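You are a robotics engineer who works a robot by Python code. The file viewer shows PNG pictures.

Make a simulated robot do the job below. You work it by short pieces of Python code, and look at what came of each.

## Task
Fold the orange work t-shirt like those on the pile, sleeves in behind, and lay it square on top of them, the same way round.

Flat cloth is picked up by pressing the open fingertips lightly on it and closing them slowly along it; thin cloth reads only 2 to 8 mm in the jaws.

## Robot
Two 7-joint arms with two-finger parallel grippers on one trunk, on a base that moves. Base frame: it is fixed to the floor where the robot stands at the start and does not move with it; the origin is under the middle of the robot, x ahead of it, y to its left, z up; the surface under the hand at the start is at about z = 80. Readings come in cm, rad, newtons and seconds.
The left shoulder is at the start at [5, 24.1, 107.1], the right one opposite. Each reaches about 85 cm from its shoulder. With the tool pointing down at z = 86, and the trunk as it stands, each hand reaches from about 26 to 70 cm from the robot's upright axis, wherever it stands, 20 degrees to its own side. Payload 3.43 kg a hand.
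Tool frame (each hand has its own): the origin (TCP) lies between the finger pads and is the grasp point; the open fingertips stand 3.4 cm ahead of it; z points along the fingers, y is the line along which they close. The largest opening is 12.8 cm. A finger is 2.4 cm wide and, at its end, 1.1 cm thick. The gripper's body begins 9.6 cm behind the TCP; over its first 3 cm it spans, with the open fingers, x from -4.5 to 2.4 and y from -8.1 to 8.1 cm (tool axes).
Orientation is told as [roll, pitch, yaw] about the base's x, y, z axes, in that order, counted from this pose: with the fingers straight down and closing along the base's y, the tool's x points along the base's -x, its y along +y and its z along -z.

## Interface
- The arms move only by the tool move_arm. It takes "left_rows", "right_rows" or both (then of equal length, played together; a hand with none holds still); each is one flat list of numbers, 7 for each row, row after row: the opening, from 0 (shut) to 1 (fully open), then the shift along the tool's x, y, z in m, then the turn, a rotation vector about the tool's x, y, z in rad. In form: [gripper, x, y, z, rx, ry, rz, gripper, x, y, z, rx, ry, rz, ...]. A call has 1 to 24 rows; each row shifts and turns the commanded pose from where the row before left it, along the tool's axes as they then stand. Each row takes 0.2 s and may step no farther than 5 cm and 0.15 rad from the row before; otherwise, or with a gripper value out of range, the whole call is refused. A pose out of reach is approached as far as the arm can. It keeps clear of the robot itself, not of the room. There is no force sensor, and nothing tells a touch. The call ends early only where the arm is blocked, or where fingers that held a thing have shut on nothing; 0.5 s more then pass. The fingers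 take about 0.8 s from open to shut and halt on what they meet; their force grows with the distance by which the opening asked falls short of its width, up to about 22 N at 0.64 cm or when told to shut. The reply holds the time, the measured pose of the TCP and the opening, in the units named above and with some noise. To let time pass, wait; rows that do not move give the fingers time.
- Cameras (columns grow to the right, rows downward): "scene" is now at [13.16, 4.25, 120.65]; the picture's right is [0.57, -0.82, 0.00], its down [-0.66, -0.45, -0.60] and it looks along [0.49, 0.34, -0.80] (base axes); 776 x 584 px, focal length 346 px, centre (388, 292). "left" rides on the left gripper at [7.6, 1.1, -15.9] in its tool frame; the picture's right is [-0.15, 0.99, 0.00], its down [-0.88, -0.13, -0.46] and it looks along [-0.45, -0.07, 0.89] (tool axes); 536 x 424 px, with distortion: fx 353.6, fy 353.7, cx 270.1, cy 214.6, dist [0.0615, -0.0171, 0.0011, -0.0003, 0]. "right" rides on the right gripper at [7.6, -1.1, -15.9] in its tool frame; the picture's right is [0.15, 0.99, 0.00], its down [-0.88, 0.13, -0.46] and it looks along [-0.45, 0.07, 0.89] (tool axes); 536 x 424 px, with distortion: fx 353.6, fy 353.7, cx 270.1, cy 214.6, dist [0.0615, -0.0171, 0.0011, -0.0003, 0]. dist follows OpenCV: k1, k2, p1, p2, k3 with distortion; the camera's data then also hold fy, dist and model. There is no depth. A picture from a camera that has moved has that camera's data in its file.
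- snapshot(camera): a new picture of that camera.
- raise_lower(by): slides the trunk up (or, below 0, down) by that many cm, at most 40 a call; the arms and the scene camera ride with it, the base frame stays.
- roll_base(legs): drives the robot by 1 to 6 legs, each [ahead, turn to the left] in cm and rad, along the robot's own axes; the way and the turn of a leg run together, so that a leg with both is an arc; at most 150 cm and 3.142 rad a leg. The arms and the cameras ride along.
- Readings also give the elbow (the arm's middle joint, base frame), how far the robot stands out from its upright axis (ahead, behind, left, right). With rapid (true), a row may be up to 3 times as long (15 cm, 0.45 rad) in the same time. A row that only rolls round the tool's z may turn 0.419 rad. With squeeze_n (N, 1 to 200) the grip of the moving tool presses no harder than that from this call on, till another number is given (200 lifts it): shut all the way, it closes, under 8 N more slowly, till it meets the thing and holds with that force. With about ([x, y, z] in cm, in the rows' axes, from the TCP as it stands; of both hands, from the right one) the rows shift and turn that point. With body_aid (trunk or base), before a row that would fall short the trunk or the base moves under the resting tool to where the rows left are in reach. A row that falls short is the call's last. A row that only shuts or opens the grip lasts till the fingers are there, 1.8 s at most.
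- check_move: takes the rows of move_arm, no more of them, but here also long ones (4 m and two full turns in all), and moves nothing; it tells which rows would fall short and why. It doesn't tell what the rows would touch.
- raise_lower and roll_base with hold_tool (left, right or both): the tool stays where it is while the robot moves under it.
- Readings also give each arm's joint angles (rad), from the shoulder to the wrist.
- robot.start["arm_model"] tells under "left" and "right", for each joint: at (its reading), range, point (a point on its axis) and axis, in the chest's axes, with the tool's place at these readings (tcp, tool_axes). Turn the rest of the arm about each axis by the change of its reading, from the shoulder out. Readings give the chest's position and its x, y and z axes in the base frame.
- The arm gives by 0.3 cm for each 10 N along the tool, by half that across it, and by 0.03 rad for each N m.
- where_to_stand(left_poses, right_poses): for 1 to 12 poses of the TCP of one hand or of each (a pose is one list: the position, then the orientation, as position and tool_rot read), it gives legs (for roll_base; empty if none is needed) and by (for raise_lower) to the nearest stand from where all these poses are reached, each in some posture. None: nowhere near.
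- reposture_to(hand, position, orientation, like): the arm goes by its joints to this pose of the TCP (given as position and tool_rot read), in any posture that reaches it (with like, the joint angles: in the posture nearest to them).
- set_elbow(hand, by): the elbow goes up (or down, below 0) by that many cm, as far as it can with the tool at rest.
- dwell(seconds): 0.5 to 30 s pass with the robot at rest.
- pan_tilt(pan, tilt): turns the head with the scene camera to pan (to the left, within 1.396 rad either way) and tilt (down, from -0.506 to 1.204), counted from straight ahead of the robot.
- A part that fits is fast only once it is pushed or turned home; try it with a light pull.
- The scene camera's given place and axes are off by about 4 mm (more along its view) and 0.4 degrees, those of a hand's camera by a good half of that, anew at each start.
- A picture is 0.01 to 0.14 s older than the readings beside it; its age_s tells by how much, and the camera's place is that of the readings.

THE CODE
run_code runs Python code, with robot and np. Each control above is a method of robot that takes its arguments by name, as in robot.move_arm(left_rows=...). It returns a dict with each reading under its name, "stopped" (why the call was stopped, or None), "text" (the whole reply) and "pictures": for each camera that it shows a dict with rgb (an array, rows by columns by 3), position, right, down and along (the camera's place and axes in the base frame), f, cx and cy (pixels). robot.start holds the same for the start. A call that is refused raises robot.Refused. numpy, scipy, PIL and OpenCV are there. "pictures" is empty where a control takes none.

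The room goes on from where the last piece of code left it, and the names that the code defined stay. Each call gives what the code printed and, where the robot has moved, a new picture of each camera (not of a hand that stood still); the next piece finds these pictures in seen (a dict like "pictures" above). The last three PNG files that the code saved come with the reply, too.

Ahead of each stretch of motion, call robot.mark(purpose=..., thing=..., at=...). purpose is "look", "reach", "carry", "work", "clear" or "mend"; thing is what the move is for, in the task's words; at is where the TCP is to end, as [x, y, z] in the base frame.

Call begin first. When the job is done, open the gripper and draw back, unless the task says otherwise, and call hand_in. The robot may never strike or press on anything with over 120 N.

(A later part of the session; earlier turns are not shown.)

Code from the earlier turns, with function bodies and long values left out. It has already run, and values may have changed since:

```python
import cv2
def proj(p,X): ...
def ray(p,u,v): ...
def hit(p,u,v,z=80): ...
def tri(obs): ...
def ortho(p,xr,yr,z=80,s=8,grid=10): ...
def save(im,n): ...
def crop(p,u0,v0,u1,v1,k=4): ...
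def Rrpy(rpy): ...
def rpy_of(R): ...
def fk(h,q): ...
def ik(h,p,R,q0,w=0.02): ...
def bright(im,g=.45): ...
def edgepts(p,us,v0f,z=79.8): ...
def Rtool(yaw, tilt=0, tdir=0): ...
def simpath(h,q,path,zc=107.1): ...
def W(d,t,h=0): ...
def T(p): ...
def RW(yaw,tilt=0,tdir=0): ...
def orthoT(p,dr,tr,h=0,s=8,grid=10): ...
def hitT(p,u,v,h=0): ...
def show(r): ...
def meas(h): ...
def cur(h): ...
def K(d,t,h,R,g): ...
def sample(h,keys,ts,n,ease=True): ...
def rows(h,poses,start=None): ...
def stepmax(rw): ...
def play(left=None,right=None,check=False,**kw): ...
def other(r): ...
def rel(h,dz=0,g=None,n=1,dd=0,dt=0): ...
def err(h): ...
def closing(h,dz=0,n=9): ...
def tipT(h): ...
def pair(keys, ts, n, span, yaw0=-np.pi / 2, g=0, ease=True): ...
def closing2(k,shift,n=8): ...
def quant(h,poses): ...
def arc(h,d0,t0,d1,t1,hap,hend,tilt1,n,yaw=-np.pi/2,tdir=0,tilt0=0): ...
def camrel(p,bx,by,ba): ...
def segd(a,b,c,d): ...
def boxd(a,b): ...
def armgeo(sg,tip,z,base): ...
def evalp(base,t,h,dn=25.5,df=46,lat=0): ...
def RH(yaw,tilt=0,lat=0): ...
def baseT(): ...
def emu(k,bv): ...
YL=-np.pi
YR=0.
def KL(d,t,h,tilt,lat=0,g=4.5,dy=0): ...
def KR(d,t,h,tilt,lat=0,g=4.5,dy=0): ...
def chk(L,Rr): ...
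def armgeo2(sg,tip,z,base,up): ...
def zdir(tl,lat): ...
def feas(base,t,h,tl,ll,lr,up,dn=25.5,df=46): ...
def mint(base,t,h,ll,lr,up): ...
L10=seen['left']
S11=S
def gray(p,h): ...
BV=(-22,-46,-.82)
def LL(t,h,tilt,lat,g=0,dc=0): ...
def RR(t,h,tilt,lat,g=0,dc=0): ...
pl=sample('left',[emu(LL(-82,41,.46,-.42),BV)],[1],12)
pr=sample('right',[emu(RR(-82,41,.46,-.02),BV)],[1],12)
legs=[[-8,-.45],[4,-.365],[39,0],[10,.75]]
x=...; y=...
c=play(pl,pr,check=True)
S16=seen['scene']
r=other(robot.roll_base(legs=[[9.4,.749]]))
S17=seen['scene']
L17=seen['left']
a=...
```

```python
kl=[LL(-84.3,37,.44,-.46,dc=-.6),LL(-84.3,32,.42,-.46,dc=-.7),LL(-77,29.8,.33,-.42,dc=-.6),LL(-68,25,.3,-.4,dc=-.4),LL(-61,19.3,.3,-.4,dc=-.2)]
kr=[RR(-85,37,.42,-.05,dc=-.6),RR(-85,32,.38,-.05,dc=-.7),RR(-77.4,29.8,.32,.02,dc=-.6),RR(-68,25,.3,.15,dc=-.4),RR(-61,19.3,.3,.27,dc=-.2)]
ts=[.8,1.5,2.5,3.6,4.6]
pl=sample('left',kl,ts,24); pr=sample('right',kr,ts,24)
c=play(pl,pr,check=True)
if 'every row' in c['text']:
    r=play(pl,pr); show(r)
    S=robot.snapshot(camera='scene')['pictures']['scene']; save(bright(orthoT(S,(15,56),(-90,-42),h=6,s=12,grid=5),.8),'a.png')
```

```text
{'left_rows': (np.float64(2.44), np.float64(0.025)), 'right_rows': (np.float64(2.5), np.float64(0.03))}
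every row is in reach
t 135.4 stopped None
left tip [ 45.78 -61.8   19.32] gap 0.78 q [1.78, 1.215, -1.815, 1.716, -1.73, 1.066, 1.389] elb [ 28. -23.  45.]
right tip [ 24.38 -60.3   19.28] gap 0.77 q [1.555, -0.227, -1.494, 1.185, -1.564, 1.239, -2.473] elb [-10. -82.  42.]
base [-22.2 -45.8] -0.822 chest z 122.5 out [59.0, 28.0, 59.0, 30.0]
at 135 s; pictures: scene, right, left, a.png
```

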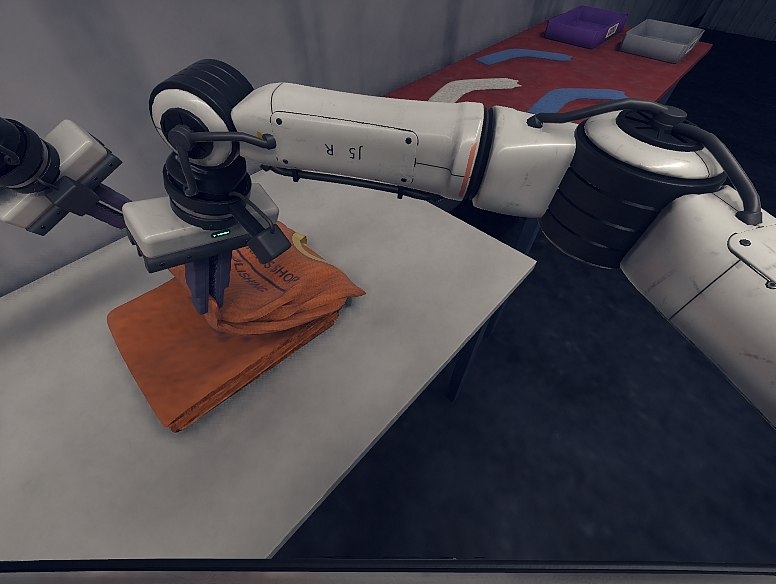

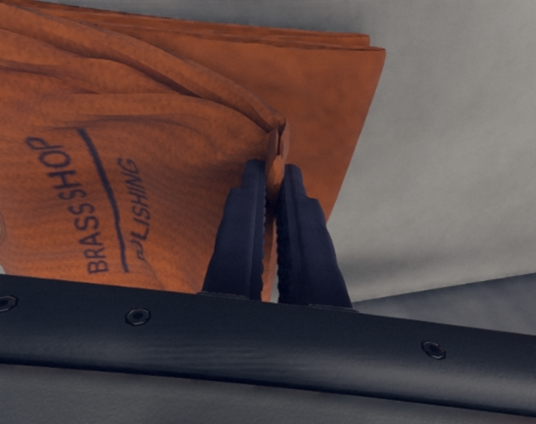

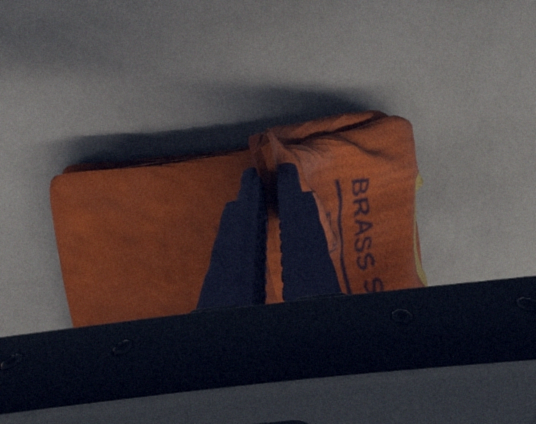

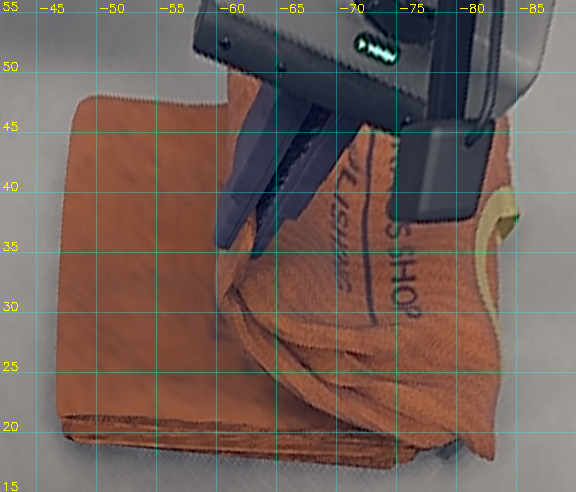

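```python
r=other(robot.roll_base(legs=[[0,0.62]],hold_tool='both')); show(r)
kl=[LL(-55,13.3,.32,-.45,dc=-.1),LL(-51,8.2,.32,-.5)]
kr=[RR(-55,13.3,.32,-.03,dc=-.1),RR(-51,8.2,.32,-.33)]
pl=sample('left',kl,[1,2],14); pr=sample('right',kr,[1,2],14)
c=play(pl,pr,check=True)
S=robot.snapshot(camera='scene')['pictures']['scene']; save(bright(crop(S,330,170,630,400,3),.75),'a.png')
```

```text
t 141.7 stopped None
left tip [ 45.89 -61.15  19.33] gap 0.78 q [1.625, 0.091, -1.67, 0.817, -1.482, 1.047, 0.937] elb [ 18. -29.  44.]
right tip [ 24.56 -59.87  19.32] gap 0.77 q [1.571, 0.628, -1.511, 1.899, -1.698, 1.251, -1.965] elb [  1. -92.  42.]
base [-21.9 -46.2] -0.195 chest z 122.36 out [71.0, 28.0, 32.0, 47.0]
{'left_rows': (np.float64(1.42), np.float64(0.01)), 'right_rows': (np.float64(1.53), np.float64(0.056))}
every row is in reach
at 142 s; pictures: scene, right, left, a.png
```

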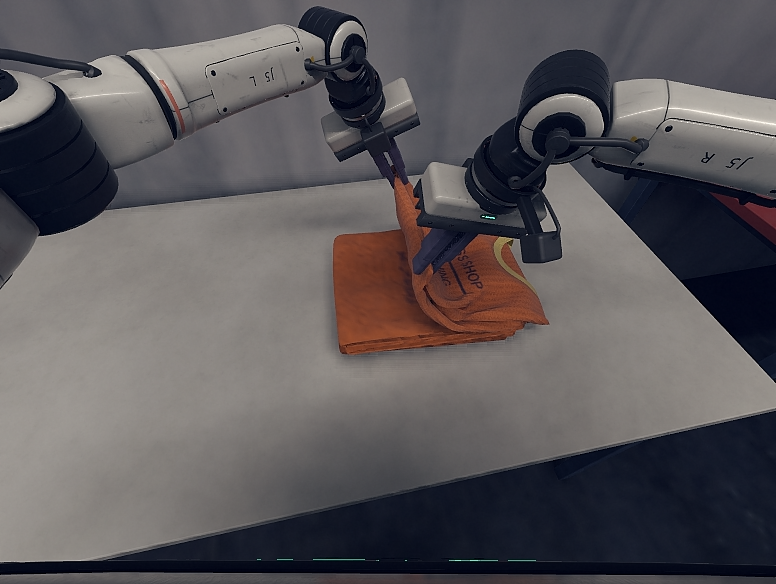

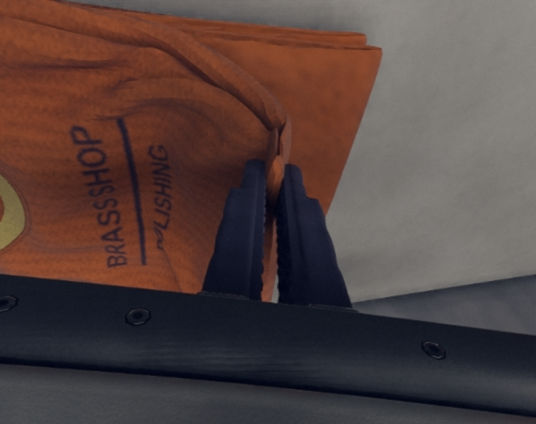

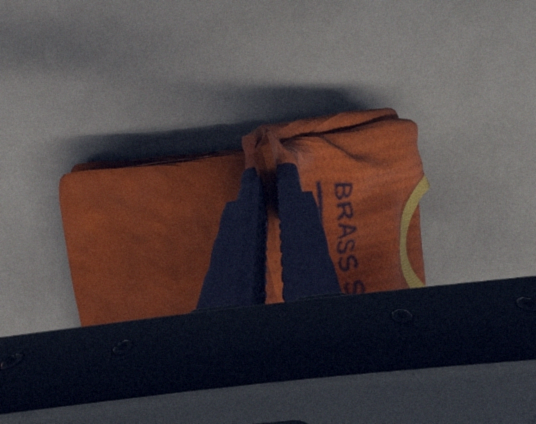

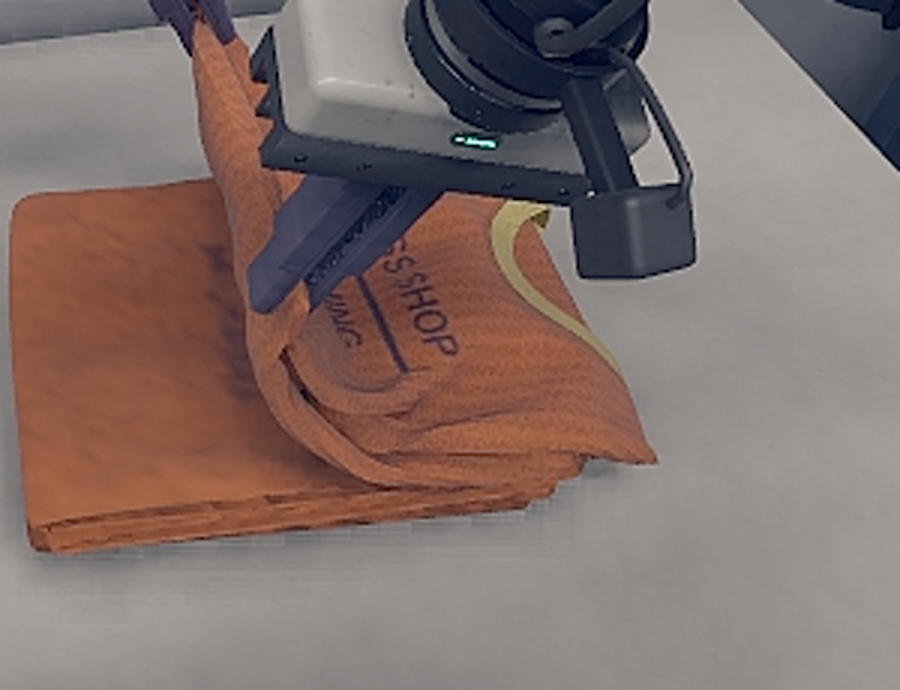

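```python
kl=[LL(-54,13.6,.32,-.45,dc=0),LL(-50.6,8.0,.32,-.5,dc=.1)]
kr=[RR(-54,13.6,.32,-.03,dc=0),RR(-50.6,8.0,.32,-.33,dc=-.1)]
pl=sample('left',kl,[1,2],15); pr=sample('right',kr,[1,2],15)
r=play(pl,pr); show(r)
P=[robot.snapshot(camera=c_)['pictures'][c_] for c_ in('scene','right','left')]
save(np.hstack([bright(orthoT(p,(15,56),(-90,-40),h=6.3,s=9,grid=5),.8) for p in P]),'a.png')
save(bright(crop(P[0],310,190,580,380,4),.75),'b.png')
```

```text
t 145.2 stopped None
left tip [ 46.36 -51.35   8.04] gap 0.8 q [1.408, 0.435, -1.688, 1.096, -1.538, 0.754, 0.857] elb [ 18. -18.  37.]
right tip [ 24.79 -49.83   7.99] gap 0.77 q [1.522, -0.175, -1.85, 1.4, -1.948, 1.564, -1.702] elb [  9. -69.  40.]
base [-21.9 -46.2] -0.195 chest z 122.36 out [69.0, 28.0, 42.0, 30.0]
at 145 s; pictures: scene, right, left, a.png, b.png
```

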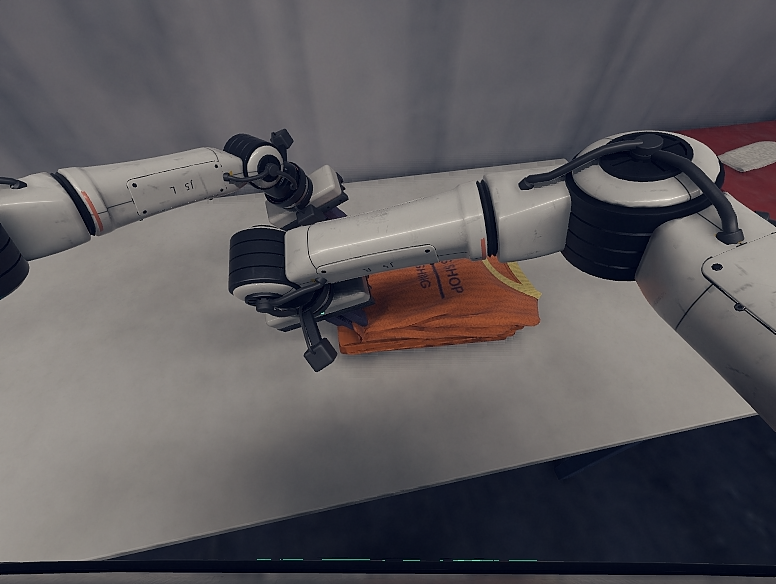

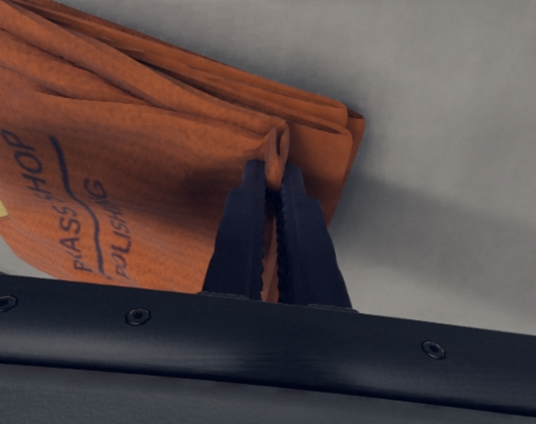

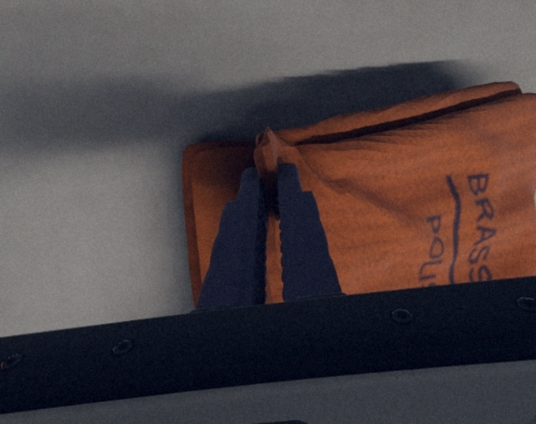

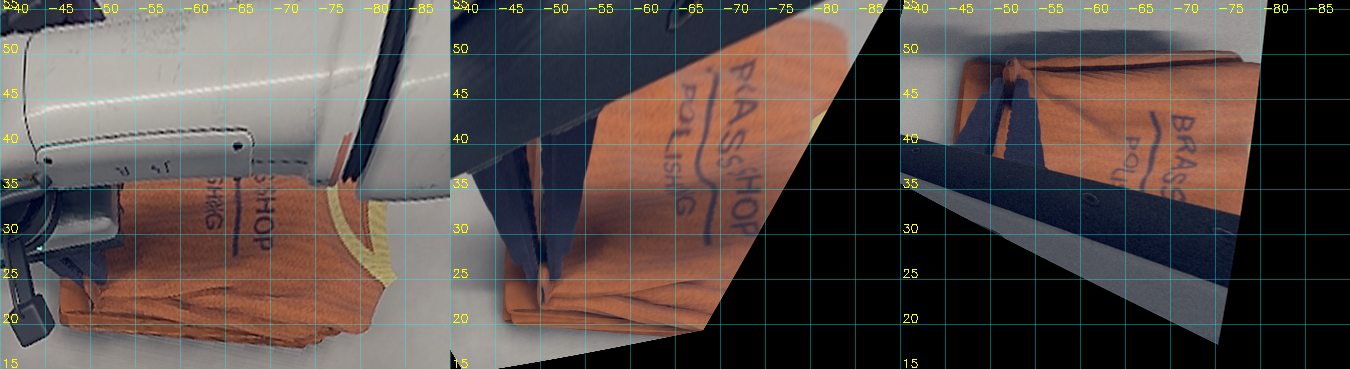

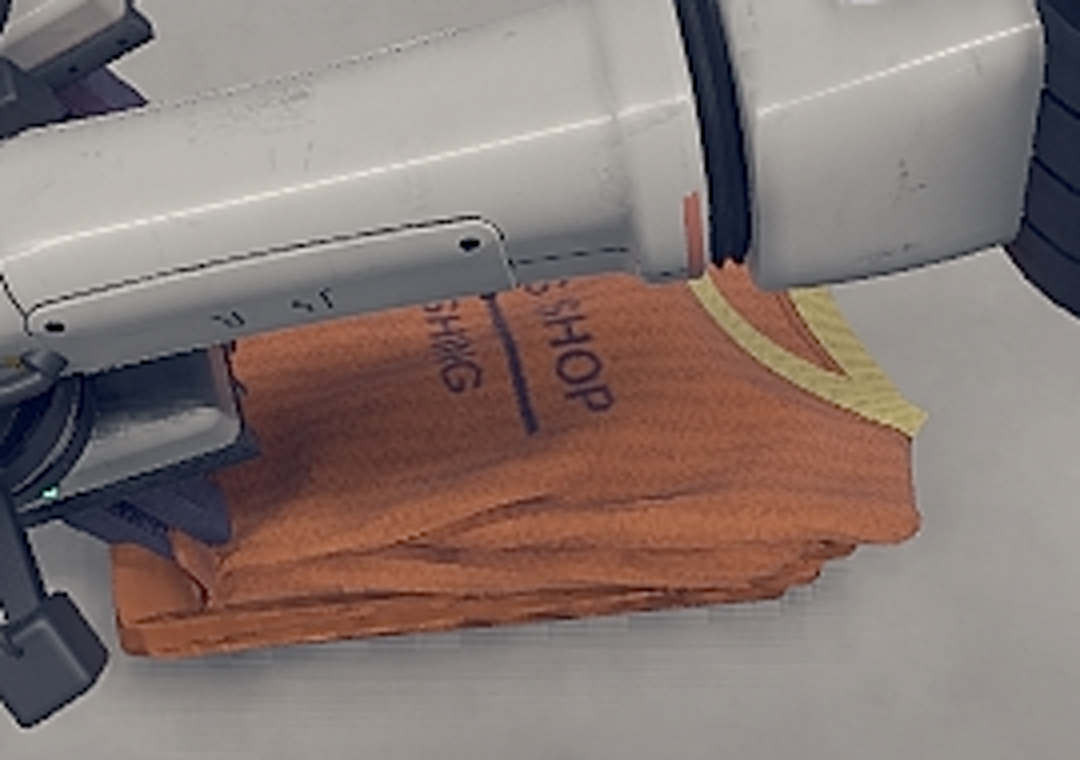

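```python
pl=[LL(-50.2,7.8,.32,-.5,dc=.1),LL(-49.7,7.6,.32,-.5,dc=.1),LL(-49.6,7.5,.32,-.5,dc=.1)]
pr=[RR(-50.2,7.8,.32,-.33,dc=-.1),RR(-49.8,7.6,.32,-.33,dc=-.1),RR(-49.7,7.5,.32,-.33,dc=-.1)]
for f,g in((.15,1.6),(.4,2.3),(.7,3.0),(1,3.8)):
    pl.append(LL(-49.6+1.3*f,7.5-.2*f,.32,-.5+.05*f,g,dc=.1)); pr.append(RR(-49.7+1.4*f,7.5-.1*f,.32,-.33+.05*f,g,dc=-.1))
for t,hh in((-47.5,7.3),(-46.6,7.3),(-45.7,7.4),(-44.9,7.9),(-44.2,9.2),(-43.8,11),(-43.6,13)):
    pl.append(LL(t,hh,.32,-.43,3.8,dc=.1)); pr.append(RR(t,hh,.32,-.25+.04*(hh-7.3),3.8,dc=-.1))
robot.mark(purpose="clear", thing="folded orange t-shirt on the pile", at=pr[-1][0].round(1).tolist())
c=play(pl,pr,check=True)
if 'every row' in c['text']:
    r=play(pl,pr); show(r)
    P=[robot.snapshot(camera=c_)['pictures'][c_] for c_ in('scene','right','left')]
    save(np.hstack([bright(orthoT(p,(15,56),(-90,-40),h=6.5,s=9,grid=5),.8) for p in P]),'a.png')
    save(bright(crop(P[0],310,190,580,380,4),.75),'b.png')
```

```text
{'left_rows': (np.float64(2.01), np.float64(0.02)), 'right_rows': (np.float64(2.02), np.float64(0.08))}
every row is in reach
t 149.1 stopped None
left tip [ 46.7  -44.36  12.95] gap 3.82 q [1.511, 0.6, -1.674, 1.232, -1.527, 0.892, 0.836] elb [ 17. -13.  40.]
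right tip [ 24.99 -42.87  13.02] gap 3.81 q [1.555, -0.117, -1.672, 1.466, -1.899, 1.44, -1.665] elb [  9. -71.  42.]
base [-21.9 -46.2] -0.195 chest z 122.36 out [69.0, 28.0, 46.0, 30.0]
at 149 s; pictures: scene, right, left, a.png, b.png
```

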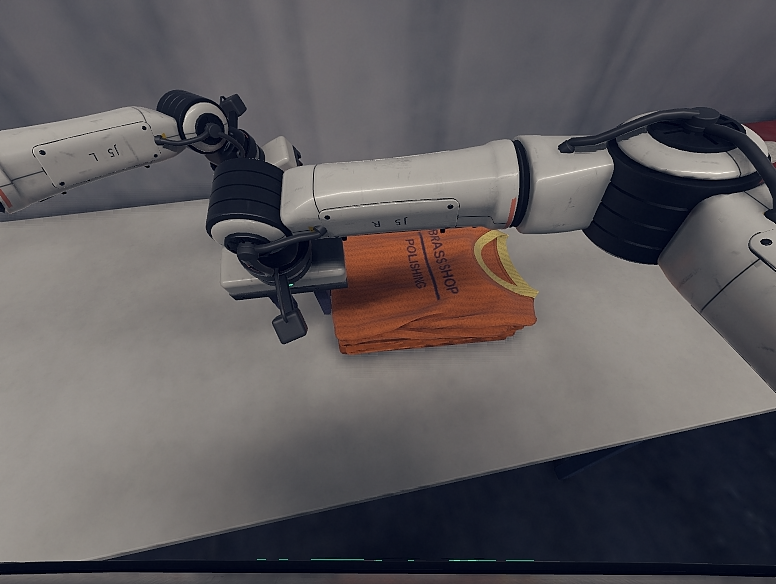

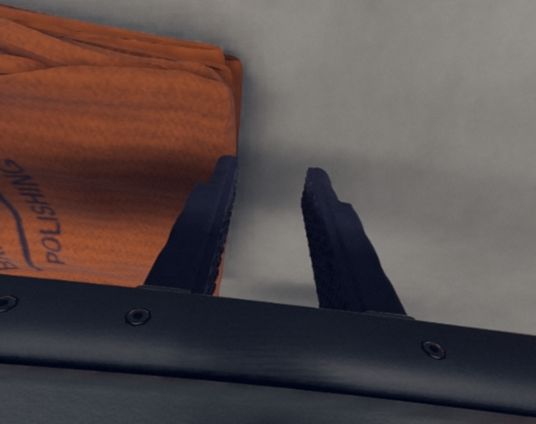

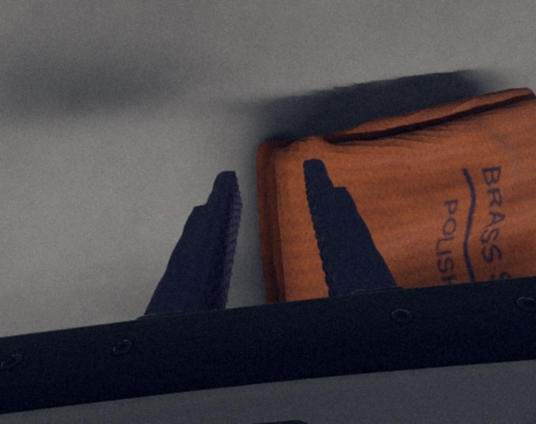

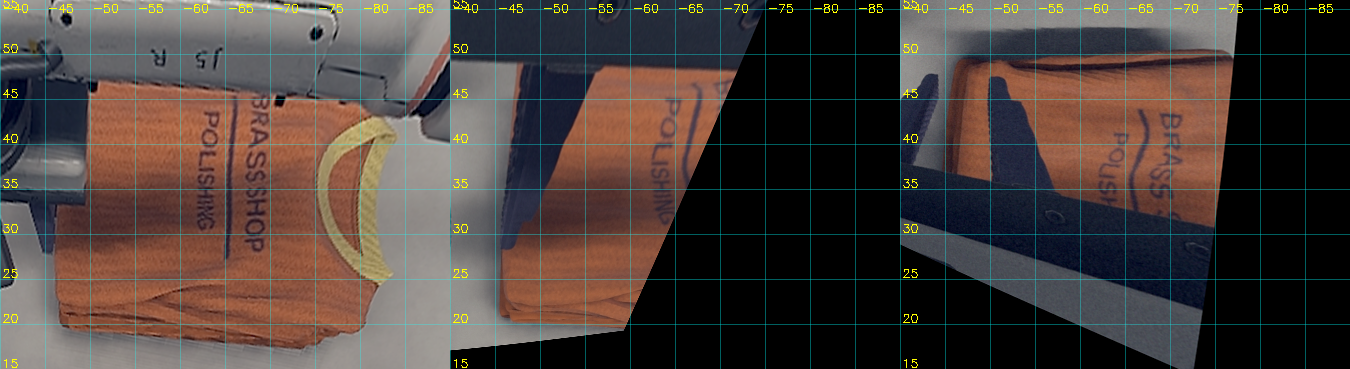

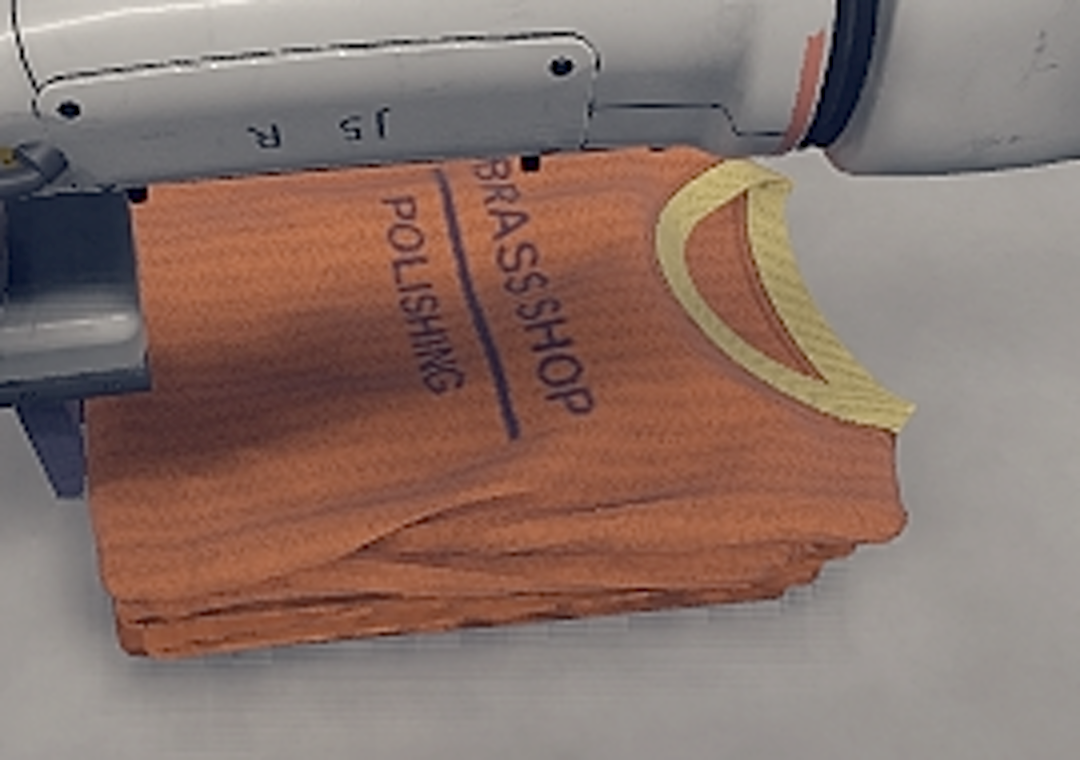

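```python
kl=[K(42,-36,17,RH(-2.7,.28,-.3),7),K(30,-24,20,RH(-1.9,.15,-.2),9)]
kr=[K(16,-50,18,RH(-.05,.3,.02),7),K(3,-73,19,RH(0.,.35,0),9)]
pl=quant('left',sample('left',kl,[1,2.2],15)); pr=quant('right',sample('right',kr,[1,2.2],15))
robot.mark(purpose="clear", thing="folded orange t-shirt on the pile", at=pr[-1][0].round(1).tolist())
c=play(pl,pr,check=True)
if 'every row' in c['text']:
    r=play(pl,pr); show(r)
    P=[robot.snapshot(camera=c_)['pictures'][c_] for c_ in('scene','right','left')]
    save(np.hstack([bright(orthoT(p,(15,56),(-90,-40),h=7,s=9,grid=5),.8) for p in P]),'a.png')
    save(bright(crop(P[0],310,190,580,380,4),.75),'b.png')
```

```text
{'left_rows': (np.float64(2.45), np.float64(0.127)), 'right_rows': (np.float64(3.89), np.float64(0.012))}
right hand would fall short: row 12, 13, 14, 15 (row 12: joint 4 at its end (1 is at the shoulder); short by 2.9 cm and 0.017 rad; the last pose is in reach with the trunk moved by -15.0 cm; with body_aid the robot looks for a place from which the rows are in reach)
at 149 s; pictures: scene
```

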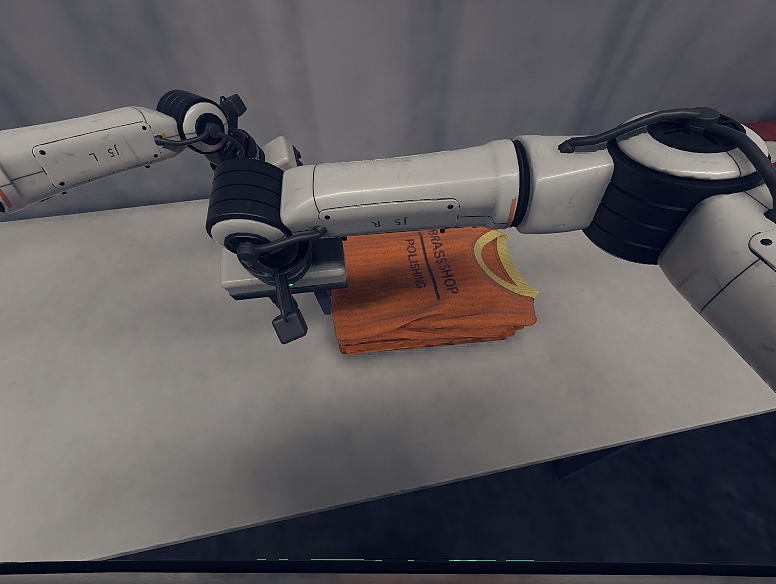

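```python
kr=[K(19,-54,20,RH(-.05,.22,.04),7),K(16,-84,24,RH(-.05,.1,.1),9)]
pl=quant('left',sample('left',kl,[1,2.2],16)); pr=quant('right',sample('right',kr,[1,2.4],16))
robot.mark(purpose="clear", thing="folded orange t-shirt on the pile", at=pr[-1][0].round(1).tolist())
c=play(pl,pr,check=True)
if 'every row' in c['text']:
    r=play(pl,pr); show(r)
    P=[robot.snapshot(camera=c_)['pictures'][c_] for c_ in('scene','right','left')]
    save(np.hstack([bright(orthoT(p,(15,56),(-90,-40),h=7,s=9,grid=5),.8) for p in P]),'a.png')
    save(bright(crop(P[0],310,190,580,380,4),.75),'b.png')
```

```text
{'left_rows': (np.float64(2.3), np.float64(0.119)), 'right_rows': (np.float64(3.98), np.float64(0.022))}
every row is in reach
t 153.6 stopped None
left tip [ 30.06 -23.99  20.03] gap 8.72 q [1.812, 1.234, -1.744, 1.885, -1.457, 1.351, 2.094] elb [ 4.  2. 45.]
right tip [ 15.93 -84.02  23.96] gap 9.01 q [1.604, 1.127, -1.351, 1.869, -1.45, 1.672, -2.522] elb [ -12. -100.   44.]
base [-21.9 -46.2] -0.195 chest z 122.63 out [52.0, 28.0, 59.0, 58.0]
at 154 s; pictures: scene, right, left, a.png, b.png
```

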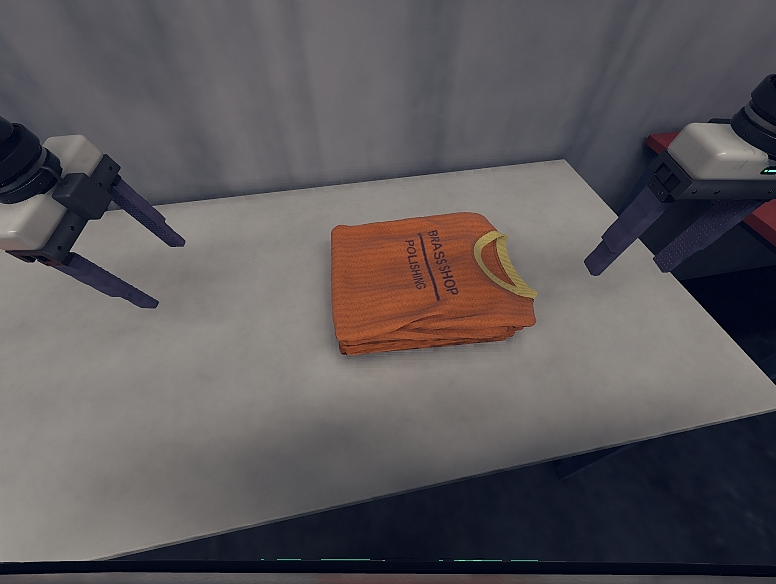

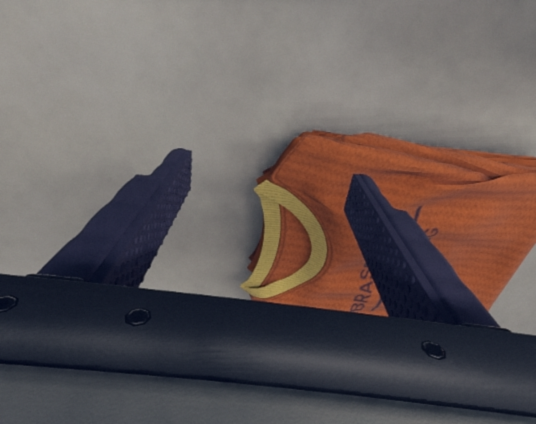

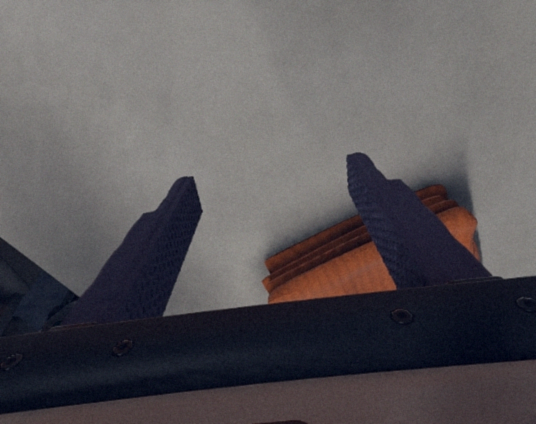

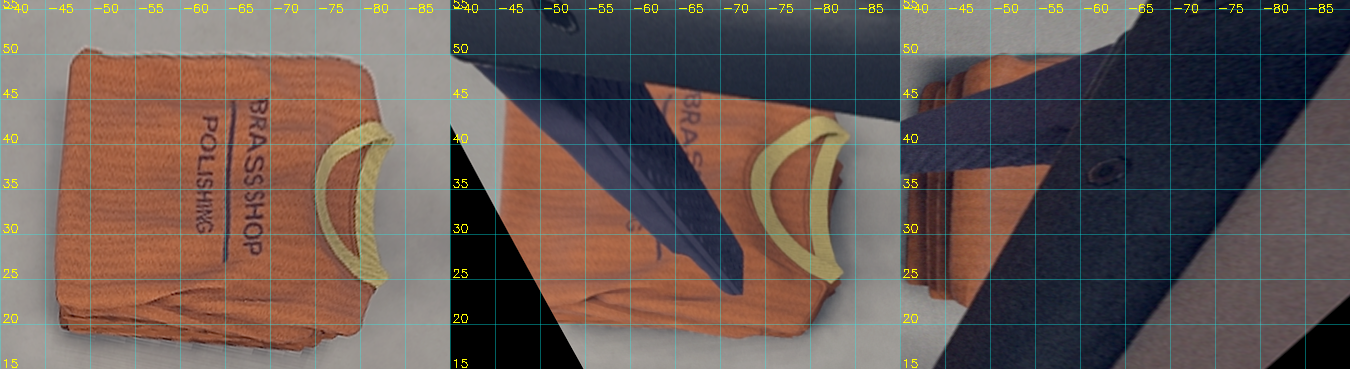

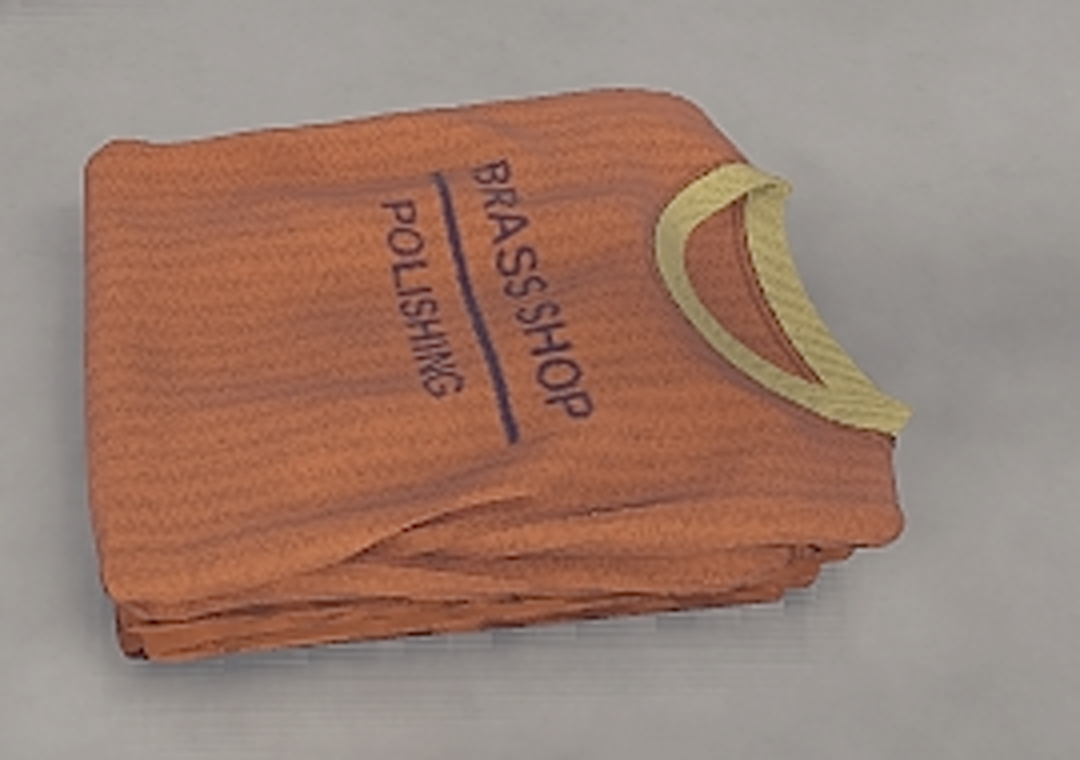

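```python
S20,R20,L20=P; L19=None
save(bright(crop(R20,230,115,536,330,3),.75),'a.png')
for nm,obs in{'bar near end':[(S20,438.5,300),(R20,421,206)],'bar far end':[(S20,419,233),(R20,380,300)],'collar near tip':[(S20,538,292),(R20,254,188)],'collar far tip':[(S20,508,236),(R20,240,286)],
  'B':[(S20,433.5,232.5),(R20,357,310)],'collar V near':[(S20,516,286),(R20,279,203)],'near shoulder':[(S20,535,324),(R20,302,133)],'fold crease':[(S20,395,330),(R20,500,176)]}.items():
    a,b_=tri(obs);print(nm,T(a).round(1),b_)
# old pile outline (top shirt, h about 4.7) lifted onto the new picture
im=bright(crop(S20,310,190,580,380,4),.75).copy()
for hh,col in((4.7,(0,255,255)),(7.5,(0,0,255))):
    pts=np.array([W(22,-46.5,hh),W(49.2,-47.8,hh),W(48.2,-80.3,hh),W(20.7,-79.6,hh)])
    uv=(proj(S20,pts)[0]-[310,190])*4; cv2.polylines(im,[uv.astype(np.int32)],True,col,1)
save(im,'b.png')
save(bright(crop(L20,240,160,500,320,4),.7),'c.png')
```

```text
bar near end [ 25.8 -64.4   9. ] [0.19, 0.19]
bar far end [ 41.6 -65.    9.3] [0.45, 0.45]
collar near tip [ 25.7 -83.6   6.7] [0.18, 0.18]
collar far tip [ 41.  -84.3   6.6] [0.24, 0.24]
B [ 42.4 -68.2   9.3] [0.37, 0.37]
collar V near [ 27.9 -80.4   6.4] [0.06, 0.06]
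near shoulder [ 18.6 -79.2   7.7] [0.07, 0.07]
fold crease [ 22. -56.   8.] [0.24, 0.24]
at 154 s; pictures: a.png, b.png, c.png
```

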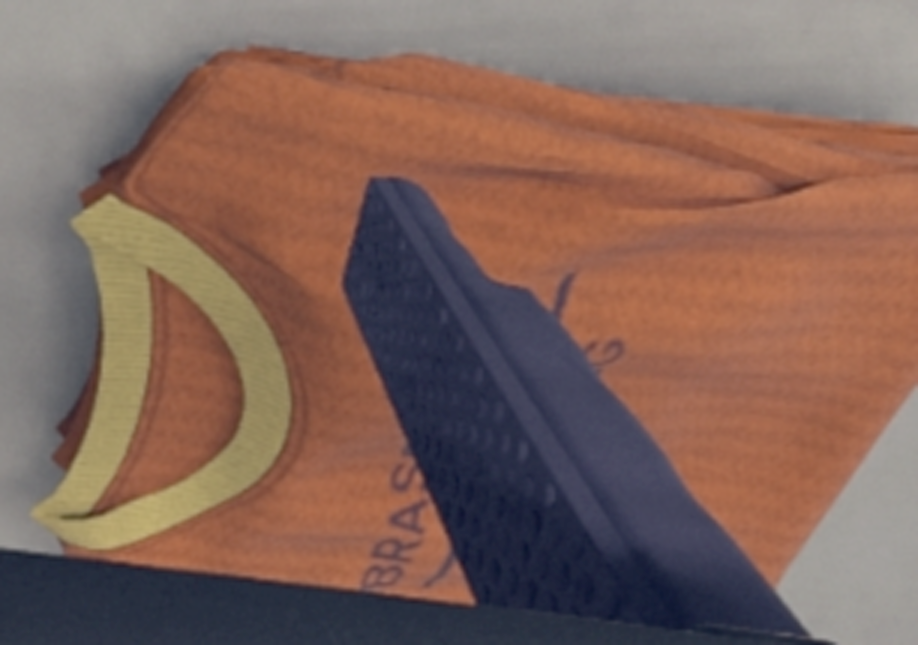

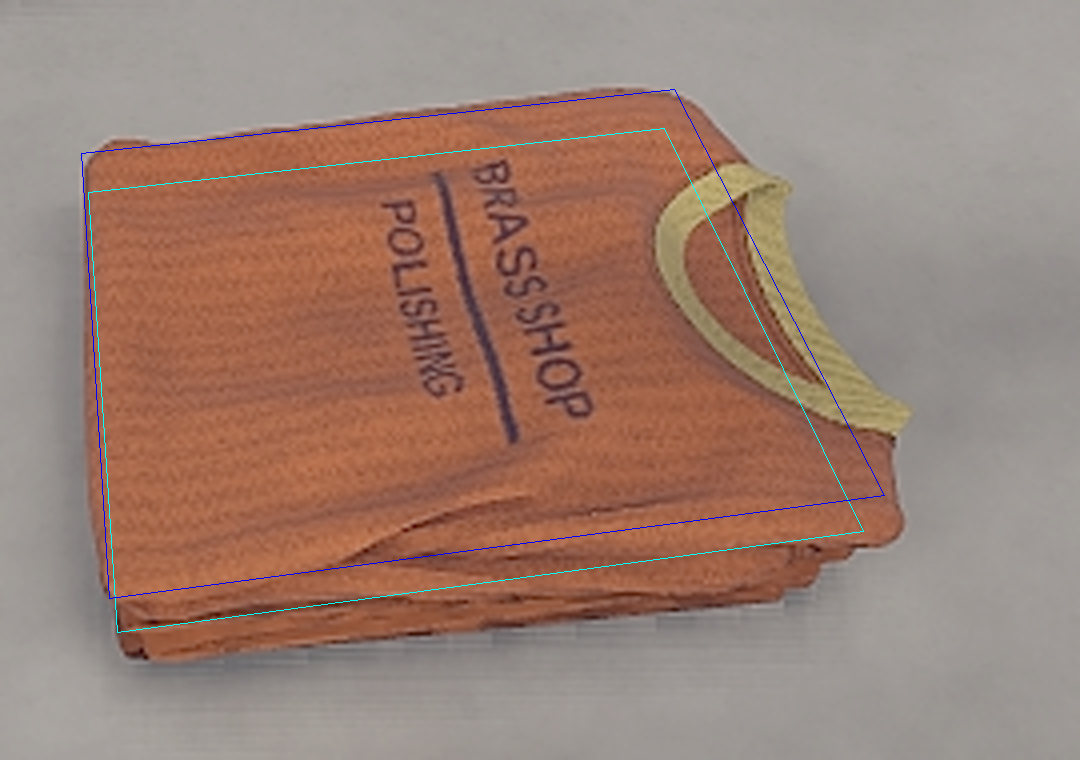

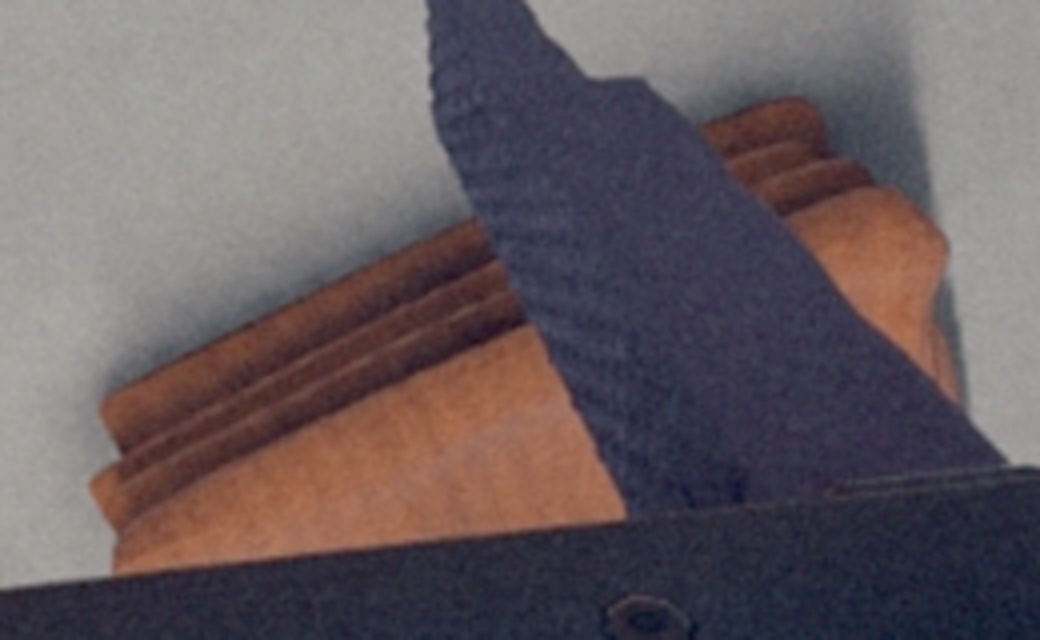

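```python
def handcam(h,tip,R,ref):
    p=W(*tip)-3.4*R[:,2]; pm,Rm=meas(h); q=dict(ref)
    q['position']=p+R@(Rm.T@(ref['position']-pm))
    for k in('right','down','along'): q[k]=R@(Rm.T@ref[k])
    return q
Lq=handcam('left',(46.7,-44.36,12.95),RH(YL-.05,.32,-.43),L20)
Rq=handcam('right',(24.99,-42.87,13.02),RH(YR-.05,.32,-.25+.04*5.7),R20)
print(T(tri([(Lq,464,168),(S20,419,233),(R20,380,300),(Rq,38,268)])[0]).round(1),tri([(Lq,464,168),(S20,419,233),(R20,380,300),(Rq,38,268)])[1])
# the bar is straight in the scene picture: meet the left camera's rays with that plane
n=np.cross(ray(S20,419,233),ray(S20,438.5,300))
for uv in((464,168),(470,187),(471,205),(468,230),(465,255),(473,280)):
    d=ray(Lq,*uv); k=(S20['position']-Lq['position'])@n/(d@n); print(uv,T(Lq['position']+k*d).round(1))
Snow=robot.snapshot(camera='scene')['pictures']['scene']
print('change since last picture',np.abs(cv2.GaussianBlur(Snow['rgb'].astype(float),(0,0),2)-cv2.GaussianBlur(S20['rgb'].astype(float),(0,0),2))[200:360,320:550].max().round(1))
```

```text
[ 43.3 -64.9   8.1] [0.68, 0.6, 1.08, 0.38]
(464, 168) [ 43.9 -65.9   7.1]
(470, 187) [ 42.1 -65.6   7.8]
(471, 205) [ 40.4 -65.5   7.8]
(468, 230) [ 37.9 -65.6   7.1]
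(465, 255) [ 35.3 -65.6   6.4]
(473, 280) [ 33.  -65.3   7.3]
change since last picture 1.2
at 154 s; pictures: none, as the robot has not moved
```

Request:
hand_in()

```text
Handed in.
```

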